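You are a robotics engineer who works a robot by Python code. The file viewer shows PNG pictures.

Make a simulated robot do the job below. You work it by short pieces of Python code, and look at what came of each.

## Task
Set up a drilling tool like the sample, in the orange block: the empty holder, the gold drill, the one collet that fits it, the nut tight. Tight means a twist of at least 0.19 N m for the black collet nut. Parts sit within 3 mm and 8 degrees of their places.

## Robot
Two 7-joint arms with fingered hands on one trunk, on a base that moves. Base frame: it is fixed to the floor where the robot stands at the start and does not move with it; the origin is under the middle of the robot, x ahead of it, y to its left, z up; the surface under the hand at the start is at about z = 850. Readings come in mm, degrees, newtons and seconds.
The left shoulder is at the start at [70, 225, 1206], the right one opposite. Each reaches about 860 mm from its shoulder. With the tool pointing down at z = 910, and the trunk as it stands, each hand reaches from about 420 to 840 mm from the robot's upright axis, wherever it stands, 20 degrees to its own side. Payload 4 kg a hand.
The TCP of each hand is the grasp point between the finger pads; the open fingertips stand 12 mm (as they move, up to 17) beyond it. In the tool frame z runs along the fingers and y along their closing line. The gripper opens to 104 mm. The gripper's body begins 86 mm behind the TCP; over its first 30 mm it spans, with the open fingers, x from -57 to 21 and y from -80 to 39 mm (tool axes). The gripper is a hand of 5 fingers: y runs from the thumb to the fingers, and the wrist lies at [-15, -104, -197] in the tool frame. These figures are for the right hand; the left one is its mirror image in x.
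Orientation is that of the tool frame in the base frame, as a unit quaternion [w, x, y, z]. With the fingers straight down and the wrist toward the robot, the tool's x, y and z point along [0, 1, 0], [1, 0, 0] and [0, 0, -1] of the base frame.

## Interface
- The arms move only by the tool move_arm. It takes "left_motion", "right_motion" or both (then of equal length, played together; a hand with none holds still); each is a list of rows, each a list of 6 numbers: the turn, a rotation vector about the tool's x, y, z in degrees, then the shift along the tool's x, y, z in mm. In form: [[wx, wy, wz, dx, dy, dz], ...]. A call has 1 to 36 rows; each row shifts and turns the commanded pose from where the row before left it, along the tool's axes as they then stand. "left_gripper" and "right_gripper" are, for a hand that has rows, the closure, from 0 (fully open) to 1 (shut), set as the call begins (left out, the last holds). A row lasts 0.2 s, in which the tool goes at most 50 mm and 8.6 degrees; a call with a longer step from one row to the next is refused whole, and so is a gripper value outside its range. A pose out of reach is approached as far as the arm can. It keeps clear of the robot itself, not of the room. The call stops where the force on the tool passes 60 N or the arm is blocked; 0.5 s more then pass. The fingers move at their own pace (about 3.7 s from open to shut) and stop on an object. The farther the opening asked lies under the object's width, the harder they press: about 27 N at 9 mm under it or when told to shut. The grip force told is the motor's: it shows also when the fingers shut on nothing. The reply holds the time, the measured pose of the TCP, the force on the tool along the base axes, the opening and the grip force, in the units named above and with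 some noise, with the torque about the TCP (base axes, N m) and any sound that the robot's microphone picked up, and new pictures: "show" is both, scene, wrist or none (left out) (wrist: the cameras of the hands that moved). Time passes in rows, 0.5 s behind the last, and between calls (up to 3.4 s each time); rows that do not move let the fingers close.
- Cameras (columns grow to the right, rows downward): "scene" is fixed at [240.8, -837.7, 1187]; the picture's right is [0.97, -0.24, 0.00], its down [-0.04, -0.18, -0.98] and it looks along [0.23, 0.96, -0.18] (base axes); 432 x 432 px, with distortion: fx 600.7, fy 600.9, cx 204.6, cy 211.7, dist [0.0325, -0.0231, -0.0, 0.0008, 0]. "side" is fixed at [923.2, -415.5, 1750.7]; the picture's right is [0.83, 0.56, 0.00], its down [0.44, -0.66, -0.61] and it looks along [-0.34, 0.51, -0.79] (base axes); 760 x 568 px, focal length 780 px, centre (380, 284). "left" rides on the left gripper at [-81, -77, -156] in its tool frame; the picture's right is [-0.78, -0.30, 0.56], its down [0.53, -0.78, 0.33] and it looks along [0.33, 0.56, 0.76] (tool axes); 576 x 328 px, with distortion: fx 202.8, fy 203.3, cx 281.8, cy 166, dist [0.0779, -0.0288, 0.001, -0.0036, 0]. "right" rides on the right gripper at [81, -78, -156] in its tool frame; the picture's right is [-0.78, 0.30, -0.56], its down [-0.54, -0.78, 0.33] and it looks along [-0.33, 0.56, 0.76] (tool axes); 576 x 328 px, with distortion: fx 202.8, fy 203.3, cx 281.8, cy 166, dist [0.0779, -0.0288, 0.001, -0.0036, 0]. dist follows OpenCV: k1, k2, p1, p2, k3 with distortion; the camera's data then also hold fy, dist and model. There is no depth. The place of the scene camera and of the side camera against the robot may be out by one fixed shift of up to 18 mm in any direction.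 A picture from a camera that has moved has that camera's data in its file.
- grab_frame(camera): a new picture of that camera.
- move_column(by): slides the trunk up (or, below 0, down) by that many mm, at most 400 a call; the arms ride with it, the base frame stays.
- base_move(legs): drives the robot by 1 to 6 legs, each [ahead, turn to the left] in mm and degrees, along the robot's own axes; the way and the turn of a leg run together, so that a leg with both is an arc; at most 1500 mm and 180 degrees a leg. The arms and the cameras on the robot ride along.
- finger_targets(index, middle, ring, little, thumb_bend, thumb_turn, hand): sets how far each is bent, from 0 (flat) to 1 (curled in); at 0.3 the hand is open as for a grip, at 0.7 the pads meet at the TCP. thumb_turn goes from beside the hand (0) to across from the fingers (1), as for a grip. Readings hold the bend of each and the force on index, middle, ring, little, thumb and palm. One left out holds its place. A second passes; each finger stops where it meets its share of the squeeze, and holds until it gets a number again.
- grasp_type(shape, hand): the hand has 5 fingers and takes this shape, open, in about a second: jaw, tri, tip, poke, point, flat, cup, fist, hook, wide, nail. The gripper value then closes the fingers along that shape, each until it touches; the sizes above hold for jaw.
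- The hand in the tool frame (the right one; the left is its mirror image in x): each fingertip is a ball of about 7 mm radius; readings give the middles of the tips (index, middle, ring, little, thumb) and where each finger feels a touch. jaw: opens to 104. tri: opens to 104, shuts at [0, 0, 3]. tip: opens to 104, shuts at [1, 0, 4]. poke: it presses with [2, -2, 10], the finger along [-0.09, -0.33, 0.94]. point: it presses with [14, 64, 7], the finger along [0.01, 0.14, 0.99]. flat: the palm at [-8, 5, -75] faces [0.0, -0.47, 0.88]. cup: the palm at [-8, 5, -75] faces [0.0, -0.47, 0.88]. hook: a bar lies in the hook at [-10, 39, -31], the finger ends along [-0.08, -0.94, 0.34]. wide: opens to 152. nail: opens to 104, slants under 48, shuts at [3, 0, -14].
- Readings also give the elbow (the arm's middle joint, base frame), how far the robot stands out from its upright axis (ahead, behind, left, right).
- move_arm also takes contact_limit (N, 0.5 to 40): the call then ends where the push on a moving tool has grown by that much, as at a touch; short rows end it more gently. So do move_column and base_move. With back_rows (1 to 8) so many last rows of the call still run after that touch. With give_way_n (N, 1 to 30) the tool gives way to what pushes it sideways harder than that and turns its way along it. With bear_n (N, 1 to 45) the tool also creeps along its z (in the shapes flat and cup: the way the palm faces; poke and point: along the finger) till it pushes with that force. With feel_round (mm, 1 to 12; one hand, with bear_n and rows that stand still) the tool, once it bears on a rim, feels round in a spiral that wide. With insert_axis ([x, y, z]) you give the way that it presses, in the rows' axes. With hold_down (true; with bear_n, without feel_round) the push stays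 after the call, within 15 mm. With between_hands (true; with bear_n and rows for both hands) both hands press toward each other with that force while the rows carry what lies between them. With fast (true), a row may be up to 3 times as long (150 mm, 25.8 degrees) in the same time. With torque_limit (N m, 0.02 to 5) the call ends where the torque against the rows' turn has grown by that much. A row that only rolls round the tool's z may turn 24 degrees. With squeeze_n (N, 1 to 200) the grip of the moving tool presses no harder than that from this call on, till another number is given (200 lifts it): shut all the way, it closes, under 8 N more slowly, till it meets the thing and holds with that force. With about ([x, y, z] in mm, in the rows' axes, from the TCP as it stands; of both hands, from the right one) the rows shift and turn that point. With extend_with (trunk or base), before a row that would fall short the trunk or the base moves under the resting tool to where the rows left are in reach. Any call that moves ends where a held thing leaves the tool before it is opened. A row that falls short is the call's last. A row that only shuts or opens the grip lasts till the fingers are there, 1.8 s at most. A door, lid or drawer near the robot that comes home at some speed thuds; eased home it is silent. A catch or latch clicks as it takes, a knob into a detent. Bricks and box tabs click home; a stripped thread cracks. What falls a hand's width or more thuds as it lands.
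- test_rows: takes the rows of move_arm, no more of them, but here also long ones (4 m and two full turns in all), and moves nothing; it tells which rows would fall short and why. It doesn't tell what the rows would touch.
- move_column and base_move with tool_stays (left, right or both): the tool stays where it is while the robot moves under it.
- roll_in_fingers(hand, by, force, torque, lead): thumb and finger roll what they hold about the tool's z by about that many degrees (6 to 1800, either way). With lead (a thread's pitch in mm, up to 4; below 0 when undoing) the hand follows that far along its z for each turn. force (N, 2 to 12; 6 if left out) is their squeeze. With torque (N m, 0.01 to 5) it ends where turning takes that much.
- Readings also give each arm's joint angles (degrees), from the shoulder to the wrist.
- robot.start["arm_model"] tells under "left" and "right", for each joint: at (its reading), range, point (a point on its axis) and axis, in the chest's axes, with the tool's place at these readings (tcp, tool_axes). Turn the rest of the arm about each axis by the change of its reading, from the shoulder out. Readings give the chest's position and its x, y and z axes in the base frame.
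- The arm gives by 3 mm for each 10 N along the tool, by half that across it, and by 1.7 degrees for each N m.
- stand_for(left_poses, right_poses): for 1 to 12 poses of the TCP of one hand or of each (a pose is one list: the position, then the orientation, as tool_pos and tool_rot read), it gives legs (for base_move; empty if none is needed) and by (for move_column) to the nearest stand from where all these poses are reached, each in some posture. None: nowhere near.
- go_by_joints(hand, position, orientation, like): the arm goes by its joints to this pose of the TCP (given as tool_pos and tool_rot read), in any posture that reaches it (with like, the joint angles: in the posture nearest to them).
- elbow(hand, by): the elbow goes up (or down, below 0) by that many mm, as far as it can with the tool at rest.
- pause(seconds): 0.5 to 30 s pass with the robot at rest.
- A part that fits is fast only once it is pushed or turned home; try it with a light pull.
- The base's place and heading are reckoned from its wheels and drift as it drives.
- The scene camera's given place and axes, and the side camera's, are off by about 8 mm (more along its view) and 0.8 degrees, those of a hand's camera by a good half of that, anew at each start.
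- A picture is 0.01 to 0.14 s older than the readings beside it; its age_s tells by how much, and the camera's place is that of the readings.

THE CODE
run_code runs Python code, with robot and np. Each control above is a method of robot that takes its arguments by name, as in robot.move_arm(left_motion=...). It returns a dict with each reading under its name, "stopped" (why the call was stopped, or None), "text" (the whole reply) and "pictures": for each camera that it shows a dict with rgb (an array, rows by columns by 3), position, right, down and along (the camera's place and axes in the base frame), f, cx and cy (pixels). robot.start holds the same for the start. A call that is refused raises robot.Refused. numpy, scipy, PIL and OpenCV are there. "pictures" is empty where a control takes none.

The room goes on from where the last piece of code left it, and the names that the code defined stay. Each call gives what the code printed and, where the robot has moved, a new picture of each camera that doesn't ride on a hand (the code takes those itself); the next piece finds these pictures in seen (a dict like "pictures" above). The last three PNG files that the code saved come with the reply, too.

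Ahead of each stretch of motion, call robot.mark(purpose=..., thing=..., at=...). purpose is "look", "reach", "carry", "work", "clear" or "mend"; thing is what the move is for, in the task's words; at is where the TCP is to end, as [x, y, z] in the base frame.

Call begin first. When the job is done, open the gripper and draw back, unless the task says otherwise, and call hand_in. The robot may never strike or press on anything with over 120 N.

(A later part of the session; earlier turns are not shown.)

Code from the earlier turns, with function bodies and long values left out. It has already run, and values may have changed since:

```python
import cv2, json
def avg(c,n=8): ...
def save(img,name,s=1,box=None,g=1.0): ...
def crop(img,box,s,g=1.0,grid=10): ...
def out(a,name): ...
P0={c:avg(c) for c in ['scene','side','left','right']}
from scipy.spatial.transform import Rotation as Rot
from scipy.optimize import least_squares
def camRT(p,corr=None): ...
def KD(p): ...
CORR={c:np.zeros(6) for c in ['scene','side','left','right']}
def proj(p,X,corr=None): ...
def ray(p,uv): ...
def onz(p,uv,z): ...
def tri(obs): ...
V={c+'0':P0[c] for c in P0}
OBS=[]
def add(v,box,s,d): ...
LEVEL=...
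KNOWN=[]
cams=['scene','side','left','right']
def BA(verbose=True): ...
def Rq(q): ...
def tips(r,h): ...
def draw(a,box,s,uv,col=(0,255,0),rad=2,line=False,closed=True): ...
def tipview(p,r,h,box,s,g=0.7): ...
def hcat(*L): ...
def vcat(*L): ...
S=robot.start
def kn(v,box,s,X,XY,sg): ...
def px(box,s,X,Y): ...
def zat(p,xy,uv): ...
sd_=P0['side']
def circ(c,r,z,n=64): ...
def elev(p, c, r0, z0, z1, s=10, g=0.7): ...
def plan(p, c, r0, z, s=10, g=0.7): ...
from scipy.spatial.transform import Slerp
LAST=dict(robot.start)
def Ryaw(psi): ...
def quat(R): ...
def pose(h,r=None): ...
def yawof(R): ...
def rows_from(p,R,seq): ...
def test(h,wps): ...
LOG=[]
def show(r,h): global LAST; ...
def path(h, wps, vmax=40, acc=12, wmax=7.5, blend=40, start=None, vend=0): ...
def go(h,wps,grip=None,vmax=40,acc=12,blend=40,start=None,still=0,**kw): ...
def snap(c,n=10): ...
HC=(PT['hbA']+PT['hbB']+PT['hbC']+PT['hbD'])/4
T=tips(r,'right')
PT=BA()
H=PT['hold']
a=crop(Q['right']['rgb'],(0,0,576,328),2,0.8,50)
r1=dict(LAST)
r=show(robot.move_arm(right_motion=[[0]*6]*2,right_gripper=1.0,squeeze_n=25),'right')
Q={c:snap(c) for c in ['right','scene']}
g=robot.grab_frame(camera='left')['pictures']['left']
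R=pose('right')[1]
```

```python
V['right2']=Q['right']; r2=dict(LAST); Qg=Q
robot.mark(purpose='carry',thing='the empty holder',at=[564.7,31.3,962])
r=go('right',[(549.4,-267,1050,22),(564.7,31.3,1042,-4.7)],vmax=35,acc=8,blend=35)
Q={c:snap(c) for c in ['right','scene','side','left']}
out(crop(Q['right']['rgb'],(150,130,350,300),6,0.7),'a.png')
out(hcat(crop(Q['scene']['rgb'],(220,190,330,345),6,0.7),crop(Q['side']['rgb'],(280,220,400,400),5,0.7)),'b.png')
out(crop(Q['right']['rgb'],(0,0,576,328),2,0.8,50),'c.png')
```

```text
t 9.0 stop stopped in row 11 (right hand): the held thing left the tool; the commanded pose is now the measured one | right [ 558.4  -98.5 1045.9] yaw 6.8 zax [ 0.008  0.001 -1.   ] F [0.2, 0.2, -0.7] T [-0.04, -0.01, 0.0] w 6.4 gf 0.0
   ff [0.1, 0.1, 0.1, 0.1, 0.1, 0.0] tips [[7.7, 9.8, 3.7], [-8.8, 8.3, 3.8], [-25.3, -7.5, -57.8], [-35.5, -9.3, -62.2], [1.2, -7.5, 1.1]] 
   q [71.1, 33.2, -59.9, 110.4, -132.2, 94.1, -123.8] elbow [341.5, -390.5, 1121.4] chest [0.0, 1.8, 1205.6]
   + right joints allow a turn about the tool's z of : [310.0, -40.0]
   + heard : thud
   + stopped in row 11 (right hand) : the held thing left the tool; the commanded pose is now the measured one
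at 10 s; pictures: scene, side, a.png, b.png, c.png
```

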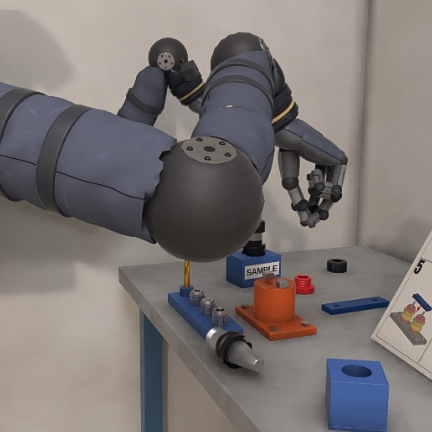

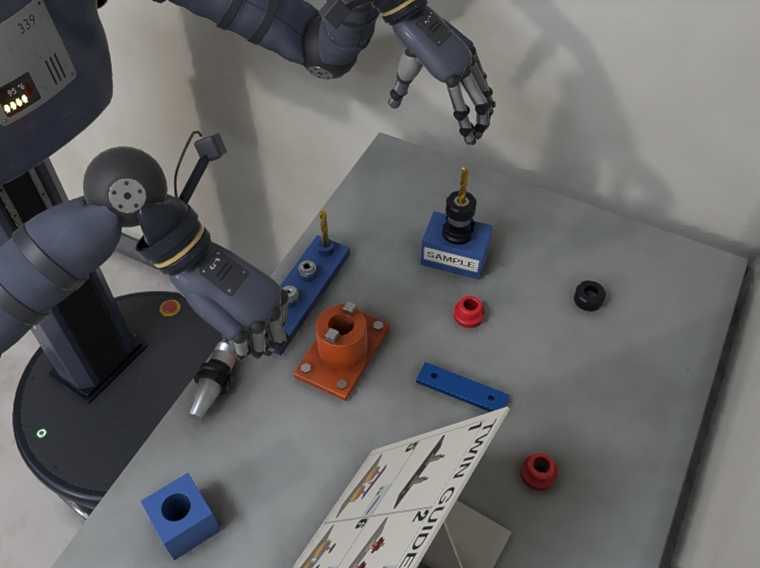

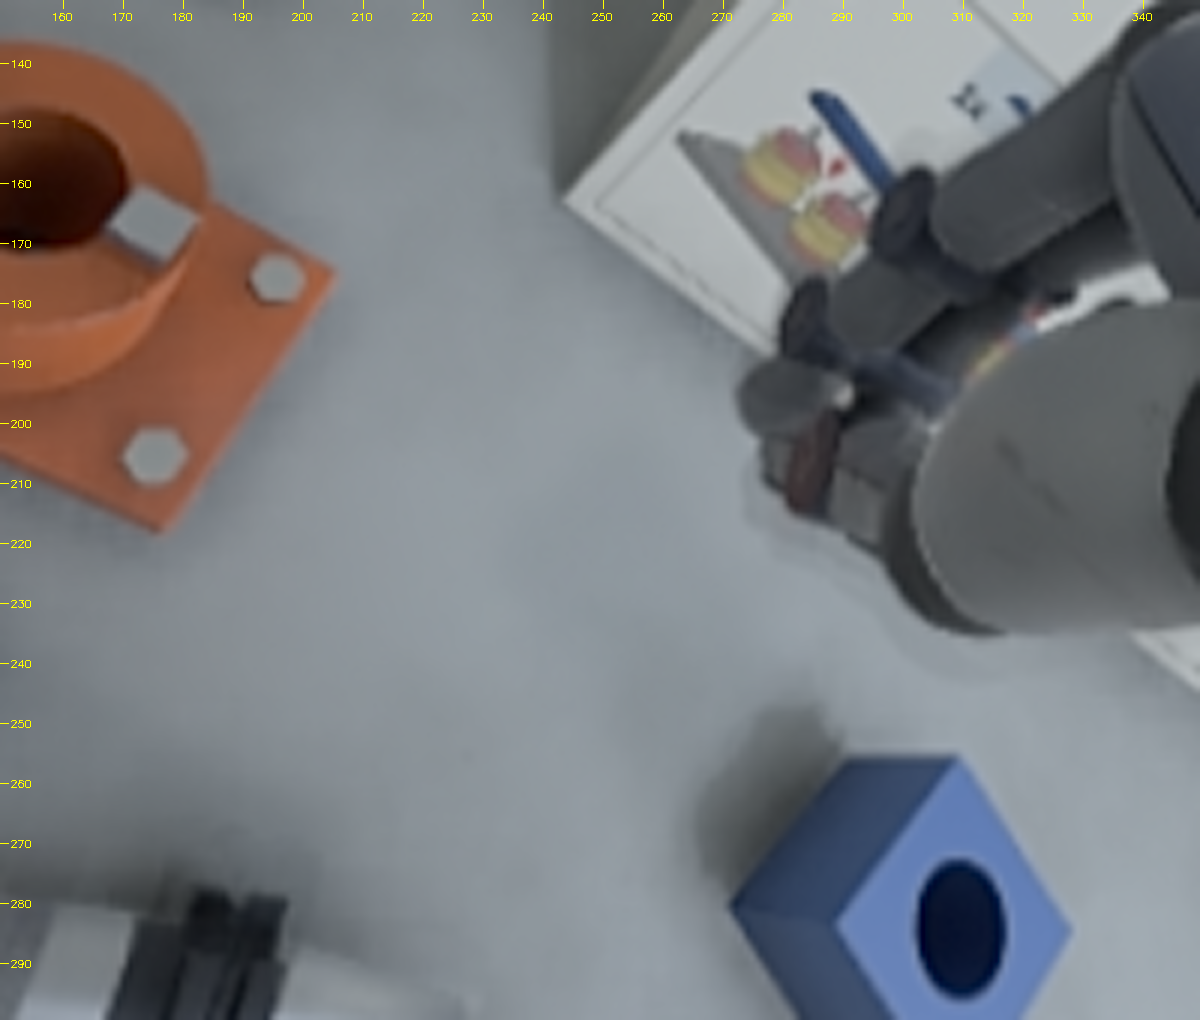

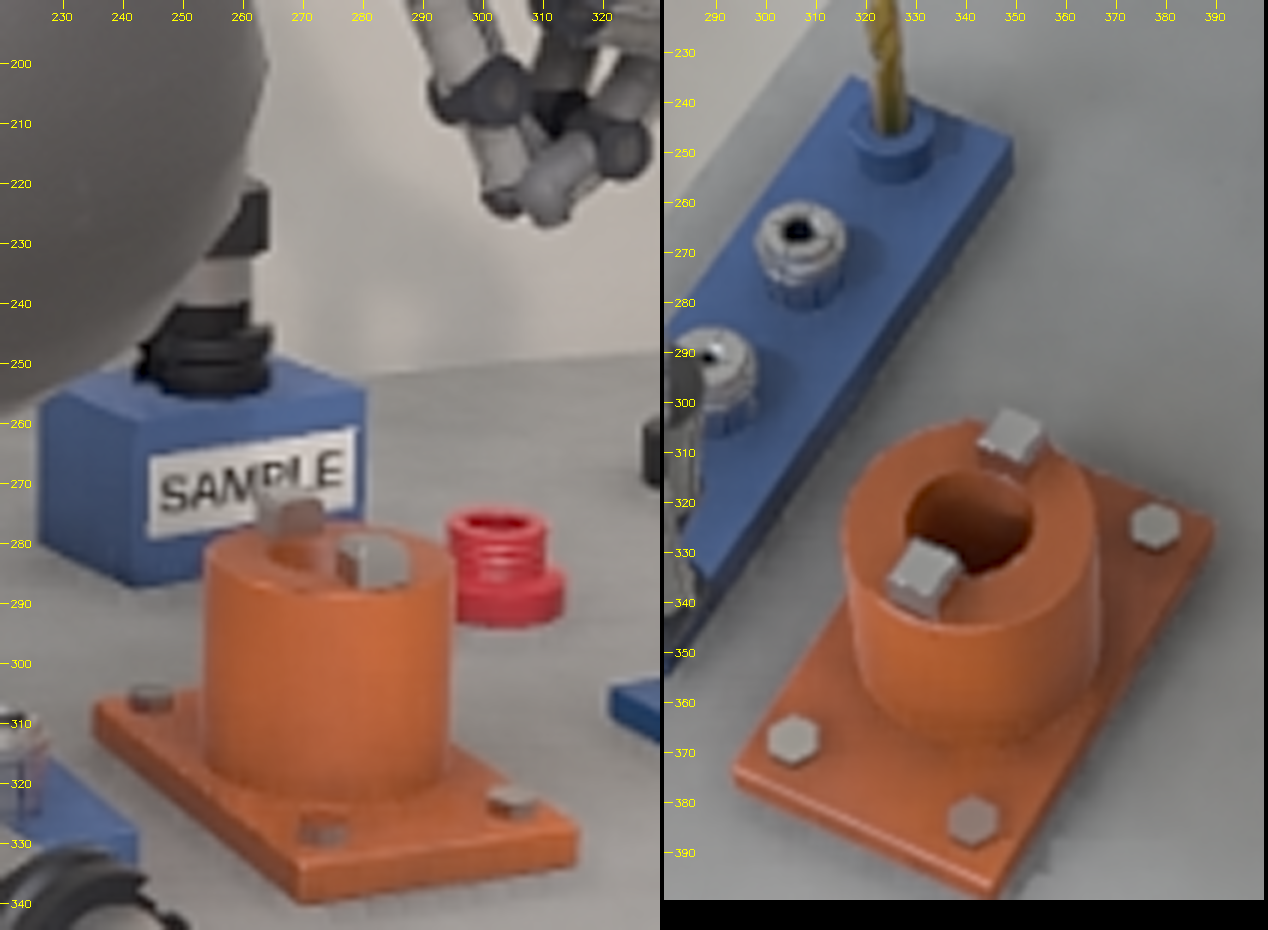

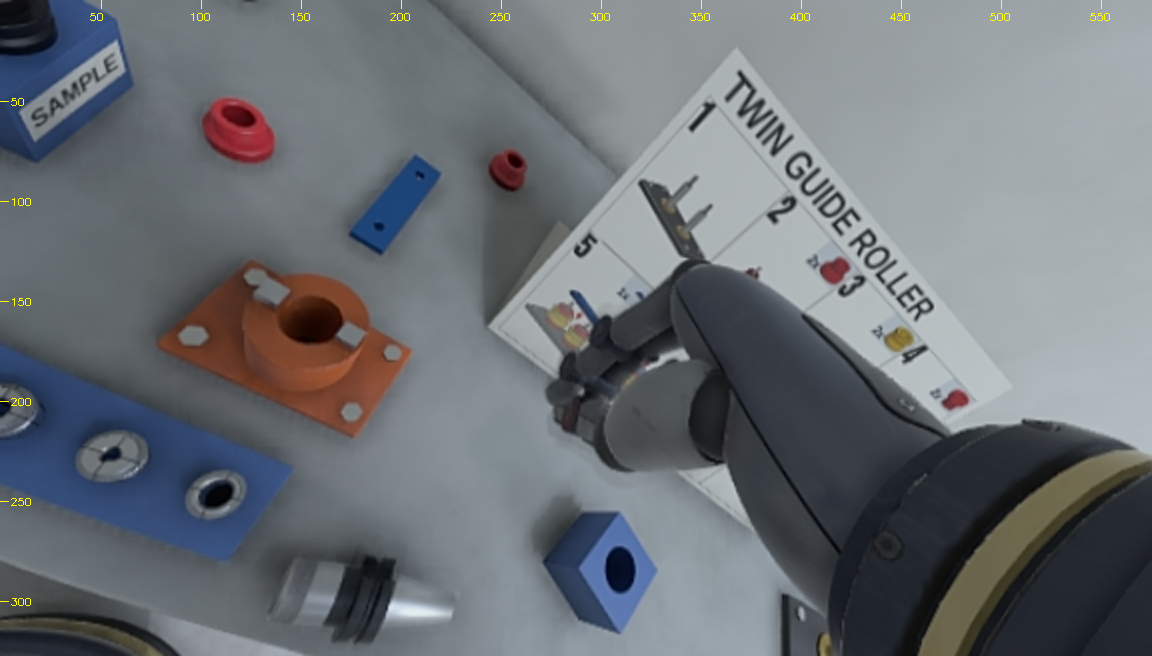

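```python
r3=dict(LAST)
Q={c:snap(c,14) for c in ['right','scene','side','left']}; Q3=Q
V['right3']=Q['right'];V['scene3']=Q['scene']
out(crop(Q['right']['rgb'],(0,40,345,328),4,0.7),'a.png')
out(hcat(crop(Q['scene']['rgb'],(195,315,275,385),9,0.55),crop(Q['side']['rgb'],(175,330,255,425),9,0.55)),'b.png')
out(crop(Q['right']['rgb'],(125,268,235,328),12,0.5),'c.png')
print('edge',onz(sd_,(380,133),852),onz(sd_,(52,568),852),onz(sd_,(180,395),852))
print(np.abs(Q['side']['rgb']-seen['side']['rgb'])[330:425,175:255].mean())
```

```text
edge [362.78742457 423.39385892 852.        ] [ 458.55428361 -389.45926271  852.        ] [ 426.55460955 -142.23233212  852.        ]
0.6376191
at 10 s; pictures: a.png, b.png, c.png
```

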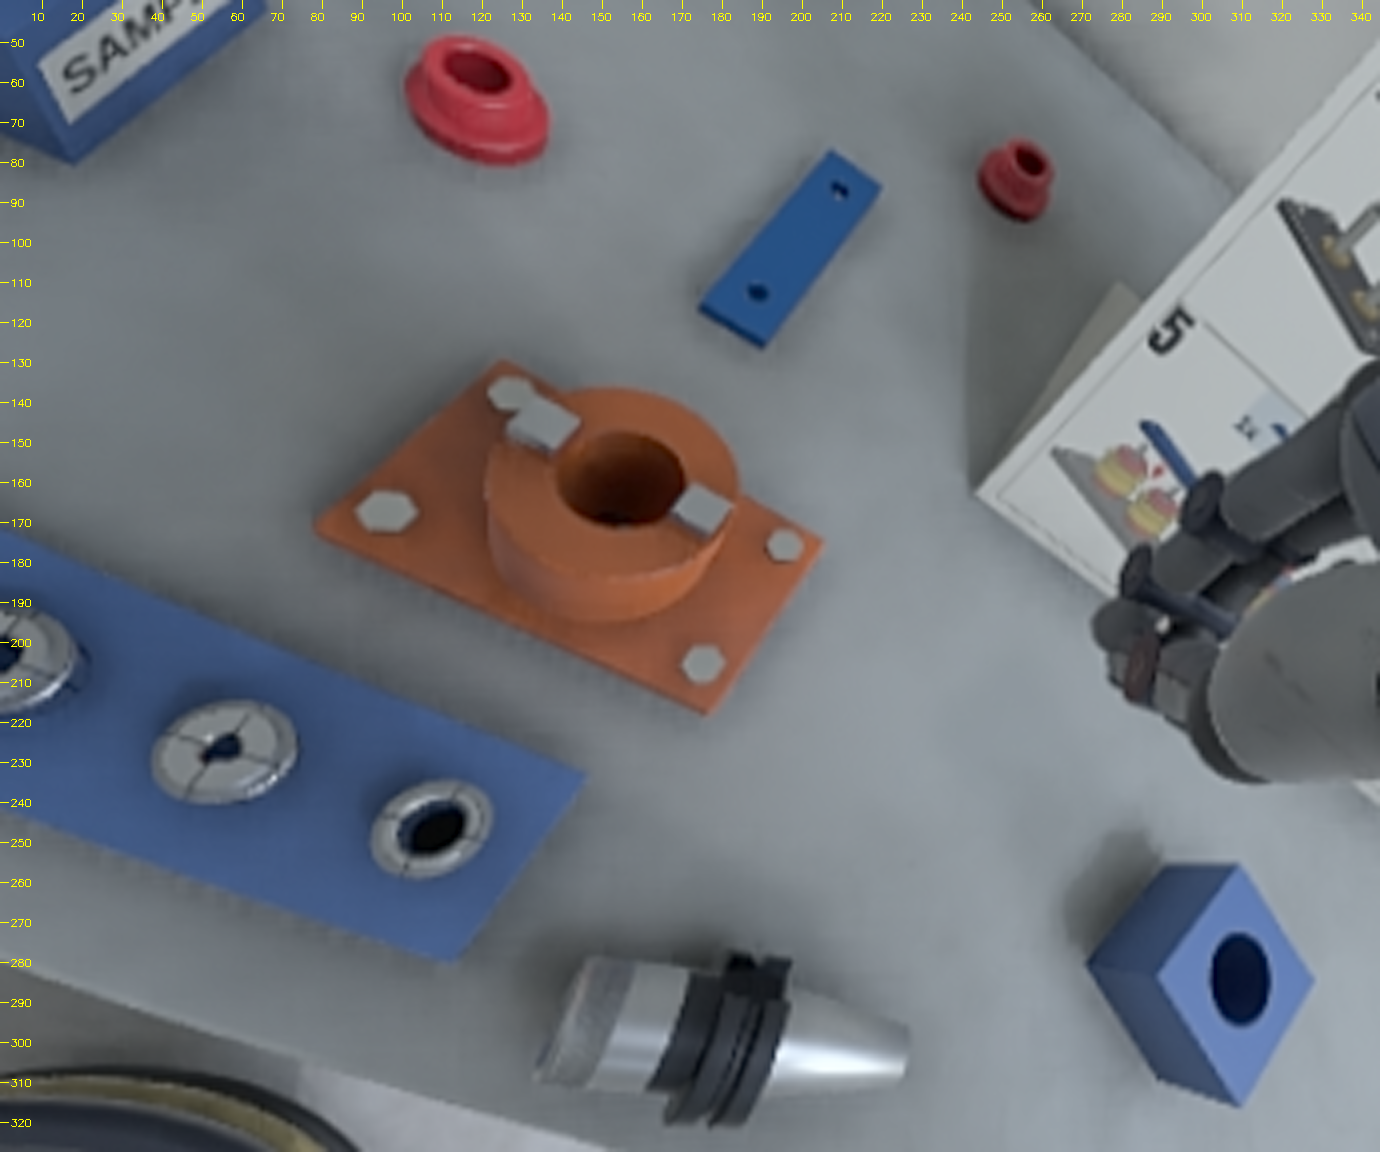

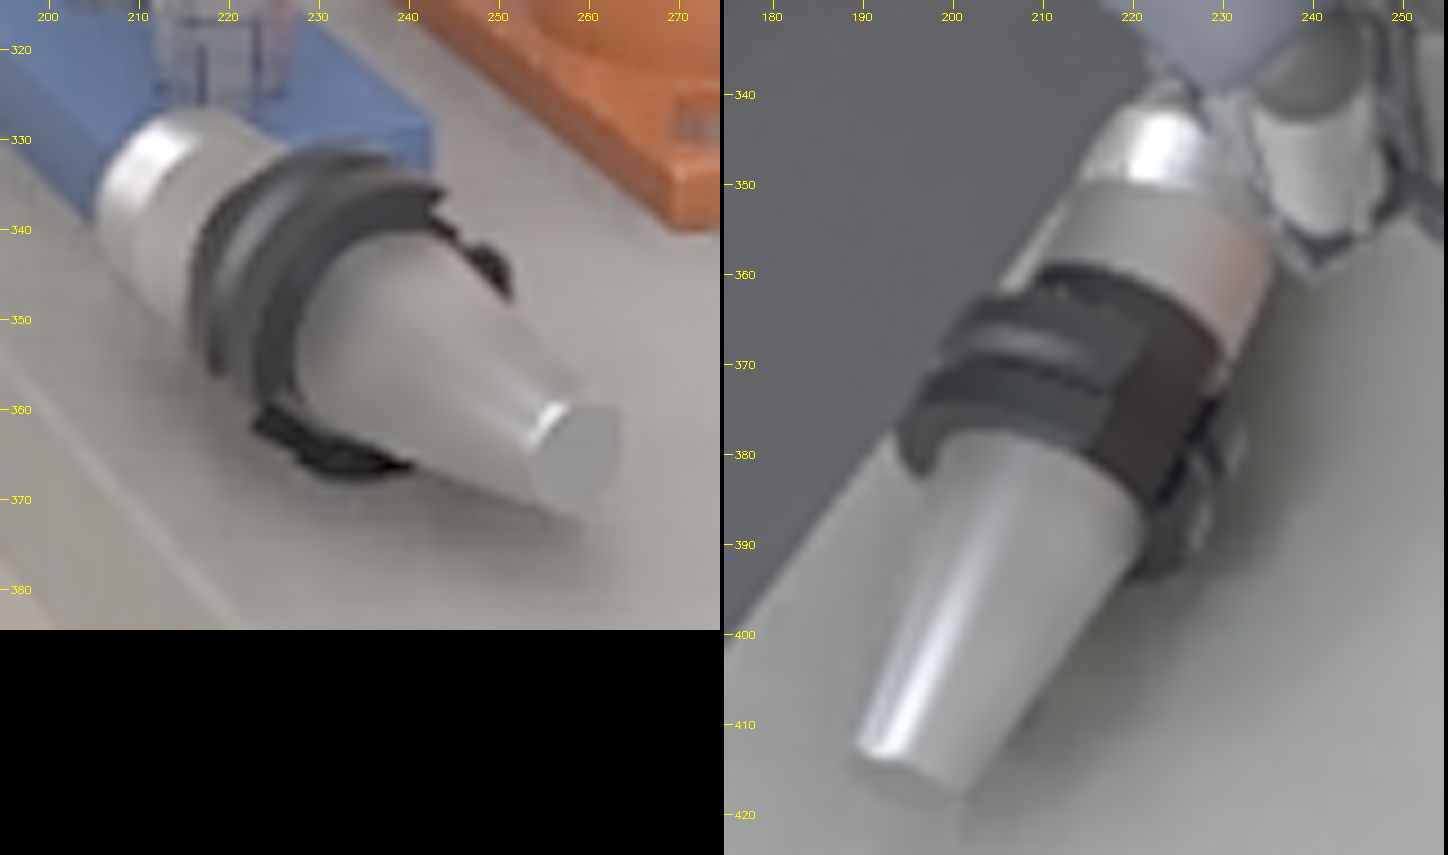

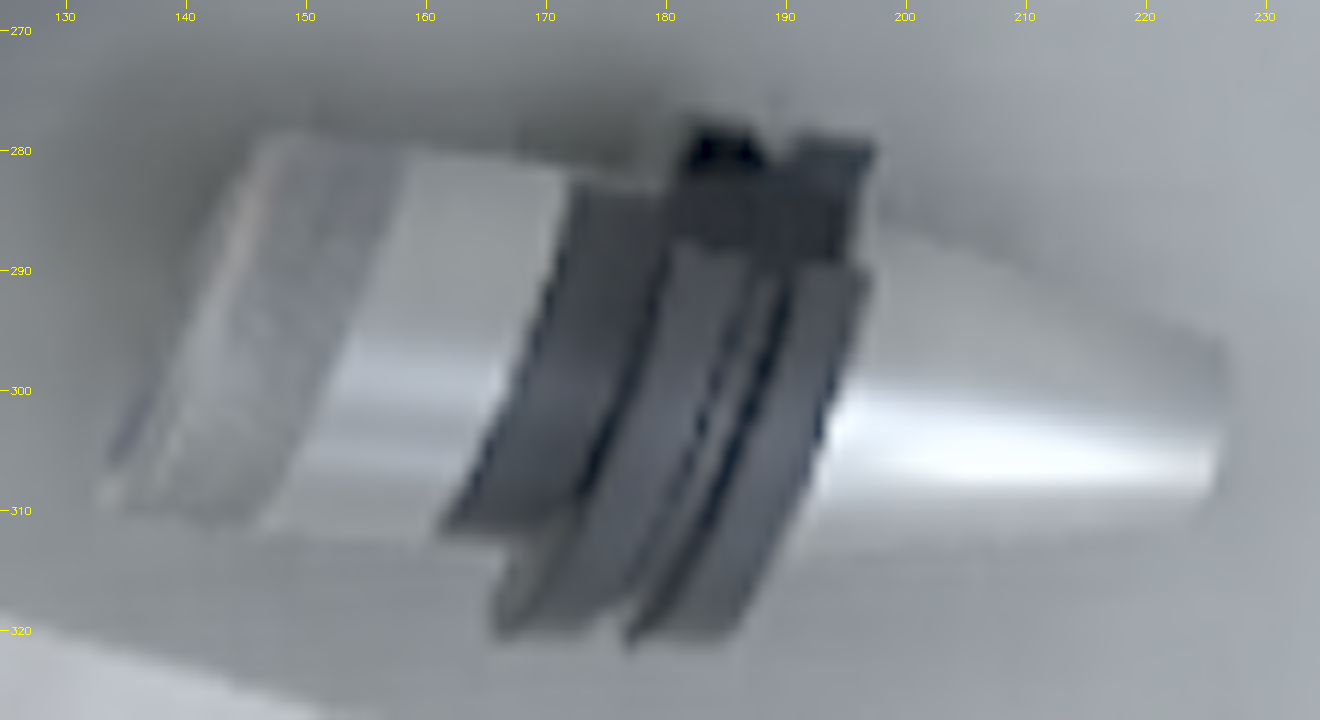

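```python
add('right3',(0,40),4,dict(red1=(477,70),red2=(1031,159),h2=(839,189),h1=(758,292),kp=(542,421),km=(703,507),bmp=(386,510),bmm=(703,664),bpm=(784,545),bh=(620,478),c2=(221,747),c3=(432,829),rpm=(587,773),rmm=(452,964),hbA=(1158,982),hbD=(1239,864),hbC=(1315,980),hbB=(1240,1107)))
def BA(verbose=True):
    names=sorted(set(k for _,k,_ in OBS))
    X0=np.array([tri([(V[v],uv) for v,k,uv in OBS if k==n]) for n in names])
    ix={n:i for i,n in enumerate(names)}
    byv={}
    for v,k,uv in OBS: byv.setdefault(v,[]).append((ix[k],uv))
    hv=[v for v in byv if V[v]['cam'] in('left','right')]; nv=6*len(hv)
    def f(x):
        C={c:x[6*i:6*i+6] for i,c in enumerate(cams)}
        sh=x[24:27]; X=x[27+nv:].reshape(-1,3); r=[]
        for i,v in enumerate(hv):
            V[v]['vc']=x[27+6*i:33+6*i]; r.append(V[v]['vc']/np.array([.2,.2,.2,1,1,1]))
        for v,l in byv.items():
            r.append(((proj(V[v],X[[i for i,_ in l]],C[V[v]['cam']])-np.array([u for _,u in l]))/0.4).ravel())
        for v,Xk,uv,sg in KNOWN: r.append((proj(V[v],Xk,C[V[v]['cam']])-uv)/sg)
        for c in cams:
            if c in('scene','side'):
                R,_=camRT(P0[c]); r.append(C[c][:3]/0.5); r.append((C[c][3:]-R.T@sh)/np.array([5,5,8]))
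            else: r.append(C[c][:3]/0.3); r.append(C[c][3:]/np.array([2.5,2.5,8]))
        r.append(sh/8)
        for L in LEVEL:
            z=X[[ix[n] for n in L if n in ix],2]; r.append((z-z.mean())/0.3)
        return np.concatenate(r)
    x0=np.r_[np.concatenate([CORR[c] for c in cams]),np.zeros(3+nv),X0.ravel()]
    s=least_squares(f,x0,loss='soft_l1',f_scale=2); f(s.x)
    for i,c in enumerate(cams): CORR[c]=s.x[6*i:6*i+6]
    X=s.x[27+nv:].reshape(-1,3)
    PT={n:X[ix[n]] for n in names}
    if verbose:
        print('cost',s.cost)
        for c in cams: print(c,CORR[c].round(2))
        for v in hv: print(v,V[v]['vc'].round(2))
        print({n:PT[n].round(1).tolist() for n in names})
    return PT
PT=BA()
def holder_lines(o,R):
    # holder frame: origin at the flange's underside, z toward the nose, slots along x
    L=[circ((0,0),r,z) for r,z in [(8.8,-48.4),(15.9,0),(23,0),(23,19),(15,19),(16,29),(16,44),(15,58),(13,58)]]
    for sg in(1,-1):
        for z in(0,19): L.append(np.array([[sg*21.6,8,z],[sg*16.3,8,z],[sg*16.3,-8,z],[sg*21.6,-8,z],[sg*16.3,-8,z],[sg*16.3,8,z]]))
    return [o+l@R.T for l in L]
def over(p,box,s,lines,g=0.55,col=(0,255,0)):
    a=crop(p['rgb'],box,s,g)
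    for l in lines: draw(a,box,s,proj(p,l),col,line=True)
    return a
bs,bd,br=(195,315,275,385),(175,330,255,425),(125,268,235,328)
ho=[(Q['scene'],px(bs,9,574,459),(0,0,-48.4)),(Q['side'],px(bd,9,909-724,780),(0,0,-48.4)),(Q['right'],px(br,12,1214,432),(0,0,-48.4)),
    (Q['right'],px(br,12,182,325),(0,0,58)),
    (Q['scene'],px(bs,9,446,196),(21.6,8,0)),(Q['scene'],px(bs,9,506,260),(21.6,-8,0)),(Q['right'],px(br,12,873,268),(21.6,8,0)),(Q['right'],px(br,12,880,140),(21.6,-8,0)),
    (Q['side'],px(bd,9,1098-724,465),(16.3,8,0)),(Q['side'],px(bd,9,1145-724,515),(16.3,-8,0))]
def fith(ho,o0,R0):
    def f(x):
        R=R0@Rot.from_rotvec(x[3:]).as_matrix()
        return np.concatenate([proj(p,x[:3]+R@np.array(m))-uv for p,uv,m in ho])
    s=least_squares(f,np.r_[o0,0,0,0]); print(s.fun.round(1)); return s.x[:3],R0@Rot.from_rotvec(s.x[3:]).as_matrix()
zz=np.array([-.15,1,0]);zz/=np.linalg.norm(zz);xx=np.array([.7,.1,.7]);xx-=zz*(xx@zz);xx/=np.linalg.norm(xx)
R0=np.c_[xx,np.cross(zz,xx),zz]; print(R0[:,1])
if R0[2,1]<0: ho=[(p,uv,(m[0],-m[1],m[2])) for p,uv,m in ho]
Ho,HR=fith(ho,[455,-110,875],R0); print(Ho,HR.round(3))
L=holder_lines(Ho,HR)
out(vcat(hcat(over(Q['scene'],bs,8,L),over(Q['side'],bd,7,L)),over(Q['right'],br,10,L)),'a.png')
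def toolplane(p,r,h,x,yr=(-90,90),zr=(-130,20),s=4,g=0.6):
    P_,R=pose(h,r); y=np.arange(*yr,1/s); z=np.arange(*zr,1/s); Y,Z=np.meshgrid(y,z)
    X=P_+np.c_[np.full(Y.size,x),Y.ravel(),Z.ravel()]@R.T
    m=proj(p,X).reshape(len(z),len(y),2).astype(np.float32)
    a=cv2.remap(p['rgb'].astype(np.float32),m[...,0],m[...,1],cv2.INTER_CUBIC)
    a=(255*(np.clip(a,0,255)/255)**g).astype(np.uint8).copy()
    for k in range(yr[0],yr[1],10):
        cv2.putText(a,str(k),(int((k-yr[0])*s)-8,12),0,0.35,(255,255,0),1)
        for j in range(zr[0],zr[1],10): cv2.circle(a,(int((k-yr[0])*s),int((j-zr[0])*s)),1,(255,255,0),-1)
    for j in range(zr[0],zr[1],10): cv2.putText(a,str(j),(2,int((j-zr[0])*s)+4),0,0.35,(255,255,0),1)
    return a
out(vcat(hcat(toolplane(P0['scene'],S,'right',0),toolplane(V['scene1'],r1,'right',0)),hcat(toolplane(Qg['scene'],r2,'right',0),toolplane(Q['scene'],r3,'right',0))),'b.png')
```

```text
cost 62.5917599503345
scene [ 0.47  0.28 -0.5  -5.77 -6.65  1.39]
side [-0.48  0.14  0.02  0.21 -3.64 -2.34]
left [ 0.25 -0.    0.37 -2.75  0.97 15.1 ]
right [ 0.15 -0.67 -0.25 -0.77  0.32 -6.06]
left0 [ 0.11 -0.    0.15 -0.39  0.16  0.17]
right0 [-0.   -0.07  0.02  0.53 -0.34 -0.44]
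right1 [ 0.1  -0.09 -0.13 -0.56 -0.32 -0.23]
right3 [-0.03 -0.04  0.   -0.09  0.75  0.59]
{'bh': [564.6, 31.5, 919.4], 'bmm': [544.3, -23.6, 867.2], 'bmp': [532.3, 79.9, 867.3], 'bpm': [597.9, -17.0, 867.3], 'bpp': [585.9, 86.4, 867.4], 'c1': [454.8, 100.9, 892.0], 'c2': [461.2, 50.5, 892.0], 'c3': [466.8, 0.8, 892.2], 'card': [830.5, -63.3, 1116.8], 'dtip': [447.3, 151.6, 955.0], 'h1': [689.4, 64.3, 861.4], 'h2': [768.2, 77.0, 861.5], 'hbA': [532.4, -228.9, 906.7], 'hbB': [511.4, -283.6, 906.7], 'hbC': [566.8, -304.7, 906.5], 'hbD': [587.8, -249.5, 906.4], 'hold': [549.2, -266.6, 964.8], 'km': [567.8, 8.0, 929.1], 'kp': [562.0, 54.8, 929.2], 'nut': [804.2, 298.0, 873.5], 'red1': [676.6, 179.2, 879.5], 'red2': [865.6, 21.4, 879.4], 'rmm': [442.7, -27.9, 867.2], 'rmp': [418.5, 171.4, 867.1], 'rpm': [497.8, -19.9, 867.1], 'rpp': [473.4, 178.3, 867.1], 'stip': [604.8, 258.3, 1037.7]}
[ 0.69575149  0.10436272 -0.71066045]
[ 0.8 -0.4 -1.1  0.7 -0.7 -0.6 -0.5 -0.4  1.1 -0.   0.2  0.7 -0.3 -0.7 -0.3  0.5 -2.4 -1.3  0.9  0.2]
[ 459.77098201 -115.52563529  872.93010959] [[ 0.763  0.574 -0.299]
 [ 0.247  0.169  0.954]
 [ 0.598 -0.802 -0.013]]
at 10 s; pictures: a.png, b.png
```

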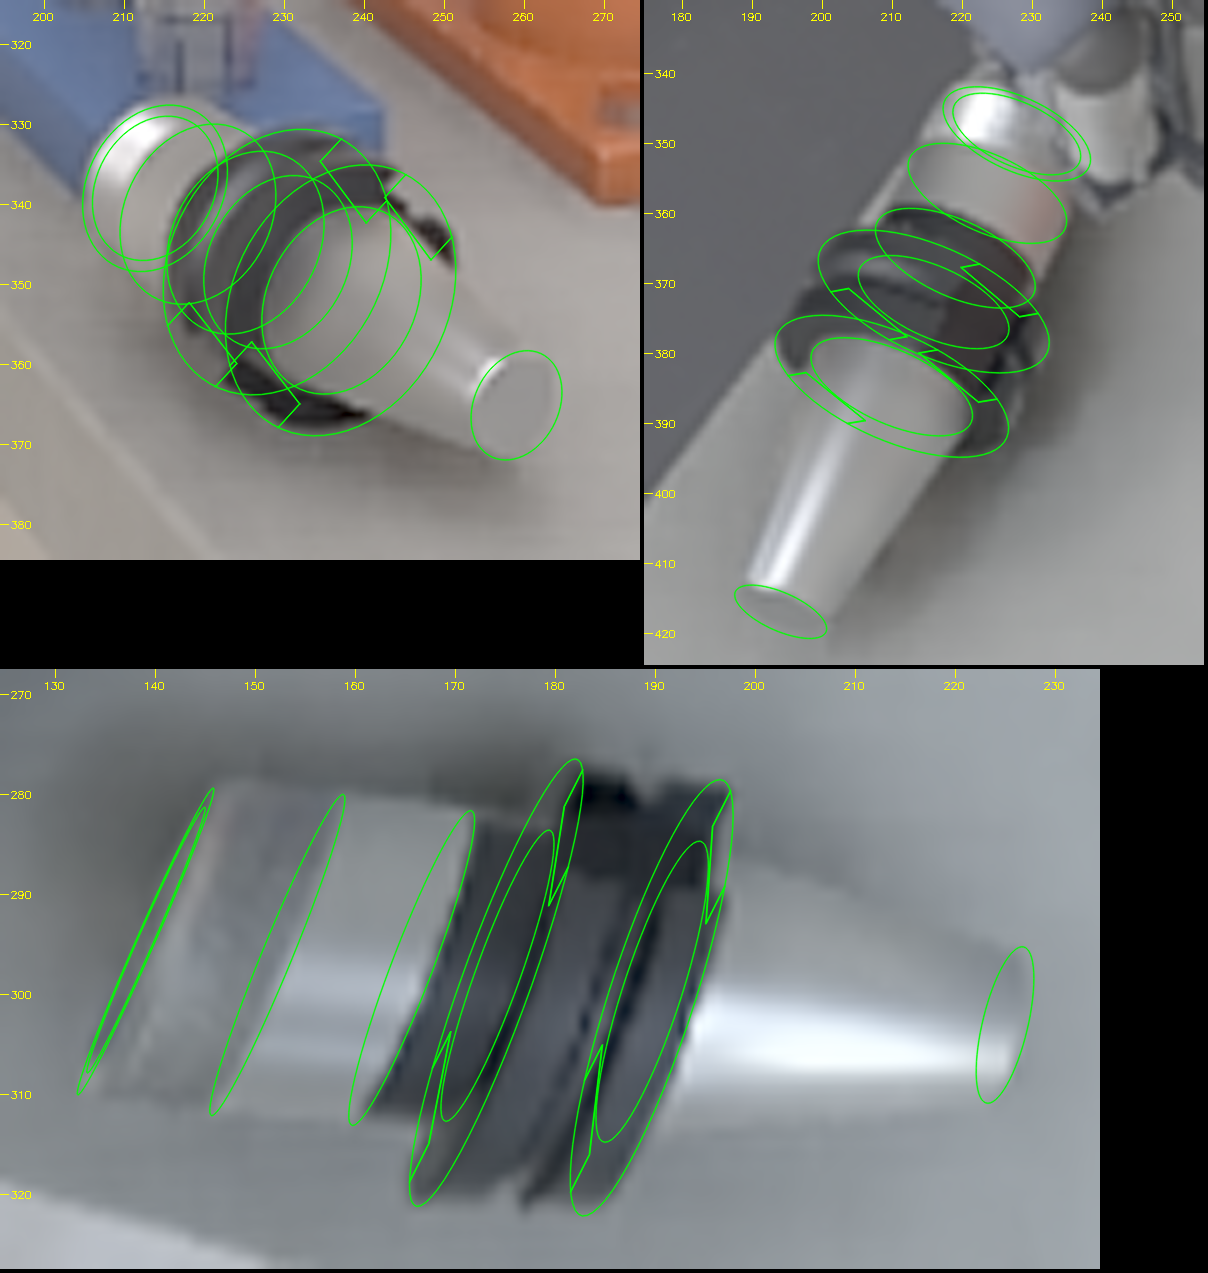

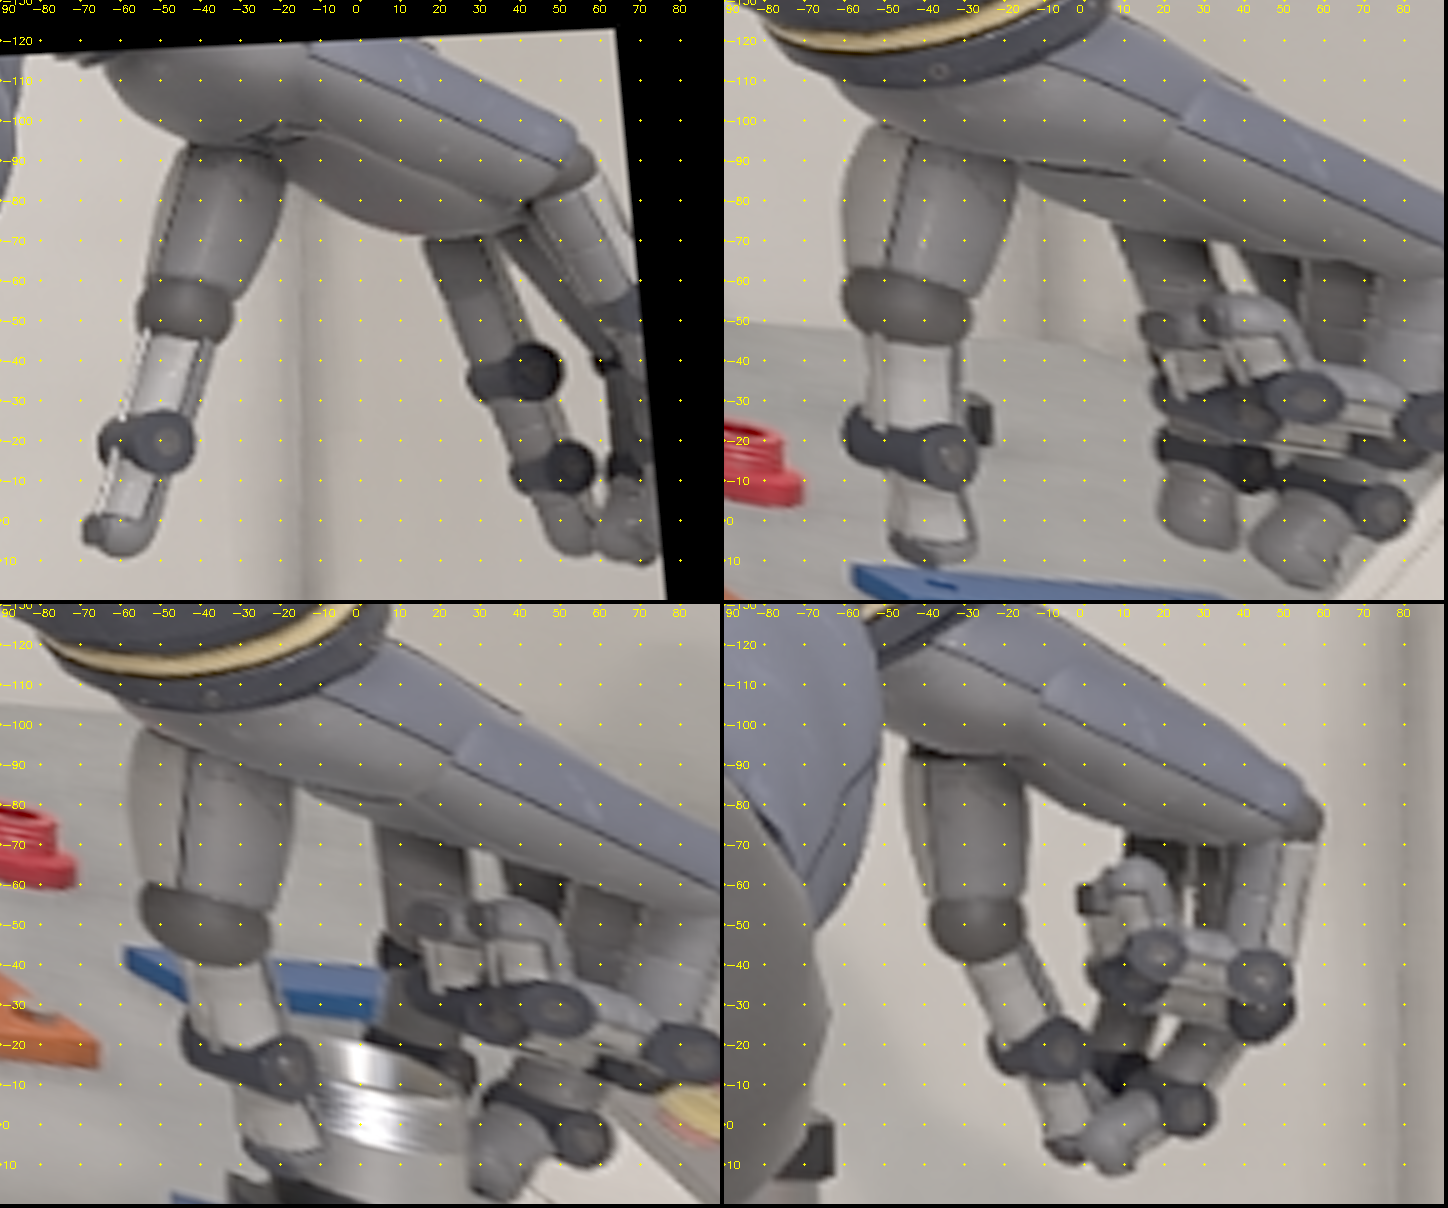

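```python
def Rz(a): return Rot.from_euler('z',a,degrees=True).as_matrix()
def Ry(a): return Rot.from_euler('y',a,degrees=True).as_matrix()
def Rx(a): return Rot.from_euler('x',a,degrees=True).as_matrix()
Ho[2]=873.5
psi=np.degrees(np.arctan2(-HR[0,2],HR[1,2])); print(psi)
Rg=Ryaw(psi)@Ry(-7); pg=Ho+HR[:,2]*37.5; pg[2]=873.0
print(pg,Rg.round(3))
Bc=np.array([564.8,31.4,919.4])
def tool_for(o,R,oin,Rin):
    Rt=R@Rin.T; return o-Rt@oin,Rt
oin,Rin=Rg.T@(Ho-pg),Rg.T@HR
HRf=Rz(96.8-180)
pf,Rf=tool_for(Bc,HRf,oin,Rin); print(pf,Rf.round(2))
def test2(h,seq):
    p,R=pose(h); return robot.test_rows(**{h+'_motion':rows_from(p,R,seq)})['text']
pm,Rm=tool_for(np.array([560,-85,930.]),HRf,oin,Rin)
print(test2('right',[(pg+[0,0,55],Rg),(pg,Rg),(pg+[60,0,5],Rg),(pm,Rm),(pf+[0,0,70],Rf),(pf,Rf)]))
print('wrist at seat',pf+Rf@np.array([-15,-104,-197]),'hand low edge',[ (pf+Rf@np.array(v)).round(0) for v in [(-58,30,-30),(-58,30,-80),(-57,-40,-120),(-60,-70,-155)]])
# own arm model
AM=S['arm_model']
def fk(h,q):
    m=AM[h];R=np.eye(3);t=np.zeros(3);pts=[]
    for i in range(7):
        a=np.array(m['axis'][i]);c=np.array(m['point'][i]);pts.append(R@c+t)
        Ri=Rot.from_rotvec(a/np.linalg.norm(a)*np.radians(q[i]-m['at'][i])).as_matrix()
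        t=t+R@(c-Ri@c);R=R@Ri
    return R@np.array(m['tcp'])+t,R@np.array(m['tool_axes']).T,np.array(pts)
def ik(h,p,R,q0,chest=(0,0,1205.6)):
    rg=np.array(AM[h]['range']);q0=np.clip(q0,rg[:,0]+.1,rg[:,1]-.1)
    def f(q):
        a,B,_=fk(h,q); return np.r_[a+chest-p,300*Rot.from_matrix(B.T@R).as_rotvec(),0.01*(q-q0)]
    s=least_squares(f,q0,bounds=(rg[:,0],rg[:,1])); return s.x,np.linalg.norm(s.fun[:6])
q=np.array(LAST['right_joint angles'])
for p_,R_ in [(pg,Rg),(pm,Rm),(pf,Rf)]:
    q,e=ik('right',p_,R_,q); print(q.round(0),round(e,1),(fk('right',q)[2][3]+[0,0,1205.6]).round(0))
```

```text
17.404469430882855
[448.55509747 -79.74548544 873.        ] [[-0.297  0.954  0.036]
 [ 0.947  0.299 -0.116]
 [-0.122  0.    -0.993]]
[564.81118619  31.41062193 956.90019935] [[ 0.08  0.69  0.72]
 [ 0.08 -0.73  0.68]
 [ 0.99 -0.   -0.11]]
right hand would fall short: row 4, 5, 6 (row 4: joint 5 at its end (1 is at the shoulder); short by 68.0 mm and 71.0 degrees; another posture of the arm reaches the last pose; with extend_with the robot looks for a place from which the rows are in reach)
right fingertips at the last pose, as now bent (base frame): [[570.0, 31.0, 965.0], [567.0, 31.0, 947.0], [515.0, -7.0, 939.0], [509.0, -11.0, 928.0], [564.0, 32.0, 957.0]]
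wrist at seat [350.00803114 -29.14061536 963.46923624] hand low edge [array([559., -15., 903.]), array([523., -49., 908.]), array([446., -26., 913.]), array([400., -28., 914.])]
[  53.   37.  -78.  125. -157.   87. -118.] 0.0 [ 292. -407. 1041.]
[  -8.  -23.    0.  117. -164.   28. -132.] 0.3 [ 47. -96. 902.]
[  -8.  -23.  -10.  104. -164.   12. -133.] 41.6 [ 47. -93. 904.]
at 10 s; pictures: scene, side
```

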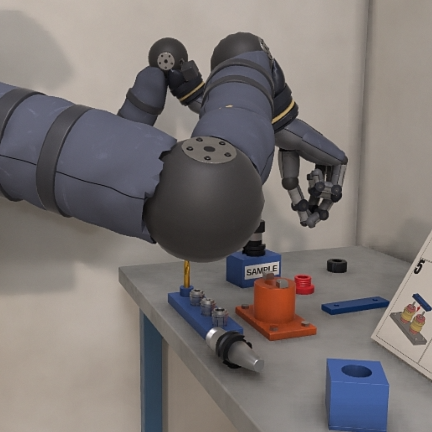

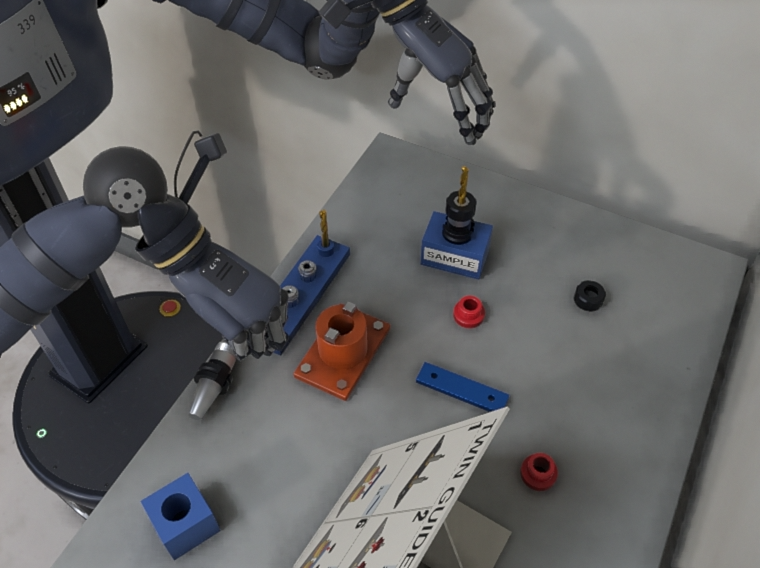

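```python
def sols(h,p,R,chest=(0,0,1205.6),q0=None,q2s=range(-20,90,5)):
    res=[];q=np.array(q0,float)
    for q2 in q2s:
        def f(x):
            qq=np.r_[x[0],q2,x[1:]];a,B,_=fk(h,qq); return np.r_[a+chest-p,300*Rot.from_matrix(B.T@R).as_rotvec()]
        s=least_squares(f,np.r_[q[0],q[2:]],method='lm',max_nfev=150)
        if np.linalg.norm(s.fun)<0.5:
            q=np.r_[s.x[0],q2,s.x[1:]]; res.append(q.copy())
    return res
def branch(q):
    q=q.copy(); q=(q+180)%360-180
    if q[5]<0: q[4]+=180;q[5]*=-1;q[6]+=180
    q[4]=(q[4]+300)%360-300;q[6]=(q[6]+300)%360-300
    return q
for cz in [1205,1120]:
  for beta in [0,20,45,65]:
    pf_,Rf_=tool_for(Bc,Rz(96.8-180+beta),oin,Rin)
    print(cz,beta)
    for q in sols('right',pf_,Rf_,(0,0,cz),[20,0,-40,100,-150,40,-140],[0,15,30]):
        print('    ',branch(q).round(0),(fk('right',q)[2][3]+[0,0,cz]).round(0))
# the wrist change by joints, as a plain interpolation
qa=np.array(LAST['right_joint angles'])
for zt in (960,1046):
    qb,e=ik('right',np.r_[pg[:2],zt],Rg,np.array([60,35,-65,118,35,-90,58.])); print(qb.round(0),e)
    for u in np.linspace(0,1,9):
        a,B,pts=fk('right',qa+(qb-qa)*u); a=a+[0,0,1205.6]; print('  ',a.round(0),'cam',(a+B@[81,-78,-156]).round(0))
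```

```text
1205 0
     [   5.    0.  -37.  106. -232.   40.  -43.] [ 114. -213.  878.]
     [  21.   15.  -58.  106. -228.   58.  -23.] [ 197. -294.  908.]
1205 20
     [   4.    0.  -23.  106. -172.   25. -100.] [ 109. -217.  877.]
     [  13.   15.  -38.  106. -198.   27.  -57.] [ 155. -298.  894.]
     [  33.   30.  -67.  106. -216.   39.  -14.] [ 239. -374.  963.]
1205 45
     [  12.    0.  -11.   96. -114.   46. -153.] [ 160. -221.  887.]
     [  18.   15.  -27.   96. -107.   30. -143.] [ 183. -302.  904.]
     [  30.   30.  -51.   96. -106.   10. -126.] [ 229. -377.  959.]
1205 65
     [  24.    0.   -6.   79.  -99.   67. -167.] [ 224. -223.  913.]
     [  29.   15.  -27.   79.  -79.   50. -168.] [ 241. -302.  933.]
     [  44.   30.  -60.   79.  -40.   31. -185.] [ 283. -375. 1001.]
1120 0
     [  13.    0.  -39.  115. -220.   54.  -55.] [ 158. -212.  802.]
     [  30.   15.  -58.  115. -216.   69.  -34.] [ 239. -294.  845.]
1120 20
     [  10.    0.  -24.  116. -176.   41.  -93.] [ 148. -217.  799.]
     [  19.   15.  -38.  116. -187.   41.  -65.] [ 192. -299.  822.]
     [  38.   30.  -61.  116. -198.   47.  -30.] [ 259. -375.  894.]
1120 45
     [  18.    0.  -11.  105. -124.   53. -135.] [ 190. -221.  812.]
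     [  23.   15.  -25.  105. -121.   39. -123.] [ 211. -302.  831.]
     [  34.   30.  -44.  105. -126.   22. -102.] [ 245. -378.  885.]
1120 65
     [  29.    0.   -6.   89. -104.   70. -153.] [ 245. -223.  840.]
     [  33.   15.  -24.   89.  -88.   53. -151.] [ 259. -303.  860.]
     [  45.   30.  -49.   89.  -64.   34. -157.] [ 285. -377.  920.]
[ 59.  35. -68. 130.  35. -98.  59.] 0.00042907202398089357
   [ 558.  -99. 1046.] cam [ 469.  -28. 1202.]
   [ 491.   25. 1068.] cam [ 455.  -17. 1252.]
   [ 428.   97. 1152.] cam [ 473.  -40. 1280.]
   [ 420.  106. 1249.] cam [ 504.  -67. 1251.]
   [ 472.   77. 1297.] cam [ 504.  -73. 1181.]
   [ 541.   37. 1264.] cam [ 458.  -56. 1118.]
   [ 572.    2. 1165.] cam [ 395.  -32. 1097.]
   [ 537.  -33. 1047.] cam [ 355.  -14. 1106.]
   [449. -80. 960.] cam [ 344.   -8. 1105.]
[  70.   32.  -61.  130.   49. -107.   59.] 0.0007945211573666973
   [ 558.  -99. 1046.] cam [ 469.  -28. 1202.]
   [ 490.   33. 1089.] cam [ 451.  -18. 1270.]
   [ 423.  101. 1196.] cam [ 468.  -45. 1313.]
   [ 415.  100. 1312.] cam [ 500.  -72. 1295.]
   [ 471.   61. 1370.] cam [ 502.  -72. 1235.]
   [ 543.   22. 1339.] cam [ 457.  -50. 1184.]
   [ 574.   -5. 1240.] cam [ 395.  -26. 1173.]
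   [ 536.  -32. 1126.] cam [ 356.  -11. 1188.]
   [ 449.  -80. 1046.] cam [ 344.   -8. 1191.]
at 10 s; pictures: none, as the robot has not moved
```

```python
robot.mark(purpose='mend',thing='the empty holder',at=[float(v) for v in pg])
qb,e=ik('right',np.r_[pg[:2],1000],Rg,np.array([60,35,-65,118,35,-90,58.])); print(qb.round(0),e)
try:
    r=show(robot.go_by_joints(hand='right',position=[float(pg[0]),float(pg[1]),1000.],orientation=[float(v) for v in quat(Rg)],like=[float(v) for v in qb]),'right')
except robot.Refused as ex: print('refused',ex)
```

```text
[  64.   34.  -65.  131.   41. -102.   59.] 0.0005485809687096087
t 15.1 stop None | right [448.9 -79.7 999.6] yaw 17.4 zax [ 0.036 -0.116 -0.993] F [0.4, 0.3, 0.7] T [0.03, 0.04, -0.04] w 0.3 gf 2.3
   ff [0.2, 0.0, 0.0, 0.1, 0.1, 0.0] tips [[8.7, 5.3, 4.1], [-10.6, 3.3, 4.0], [-24.8, -6.6, -61.1], [-37.2, -6.4, -67.5], [0.6, -4.3, 1.5]] 
   q [62.6, 33.1, -63.6, 131.1, 40.4, -103.1, 58.6] elbow [326.8, -388.8, 1083.8] chest [0.6, -0.0, 1205.8]
at 15 s; pictures: scene, side
```

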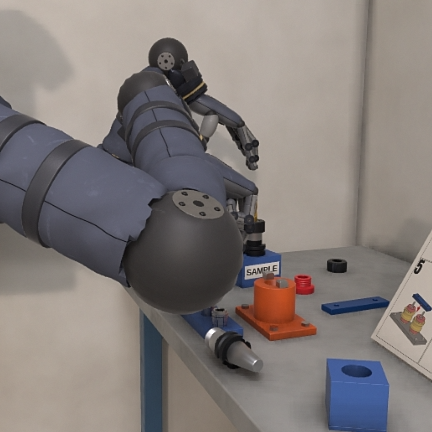

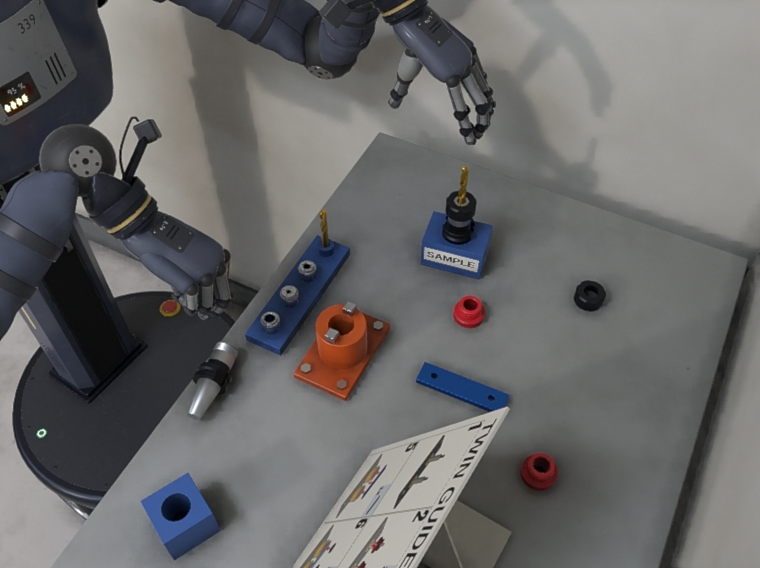

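```python
Q={c:snap(c,10) for c in ['right','scene','side']}; Q4=Q; r4=dict(LAST)
L=holder_lines(Ho,HR)
out(vcat(hcat(over(Q3['scene'],bs,8,L),over(Q3['side'],bd,7,L)),hcat(over(Q['scene'],bs,8,L),over(Q['side'],bd,7,L))),'a.png')
a=over(Q['right'],(60,60,340,300),4,L)
draw(a,(60,60),4,proj(Q['right'],np.array([PT[k] for k in PT if (PT[k]-Q['right']['position'])@Q['right']['along']>100])))
out(a,'b.png')
print(test2('right',[(pg+[0,0,55],Rg),(pg,Rg),(pg+[60,0,5],Rg),(pm,Rm),(pf+[0,0,70],Rf),(pf,Rf)]))
```

```text
every row is in reach
right fingertips at the last pose, as now bent (base frame): [[572.0, 31.0, 966.0], [569.0, 31.0, 947.0], [515.0, -8.0, 939.0], [509.0, -12.0, 928.0], [563.0, 35.0, 957.0]]
at 15 s; pictures: scene, side, a.png, b.png
```

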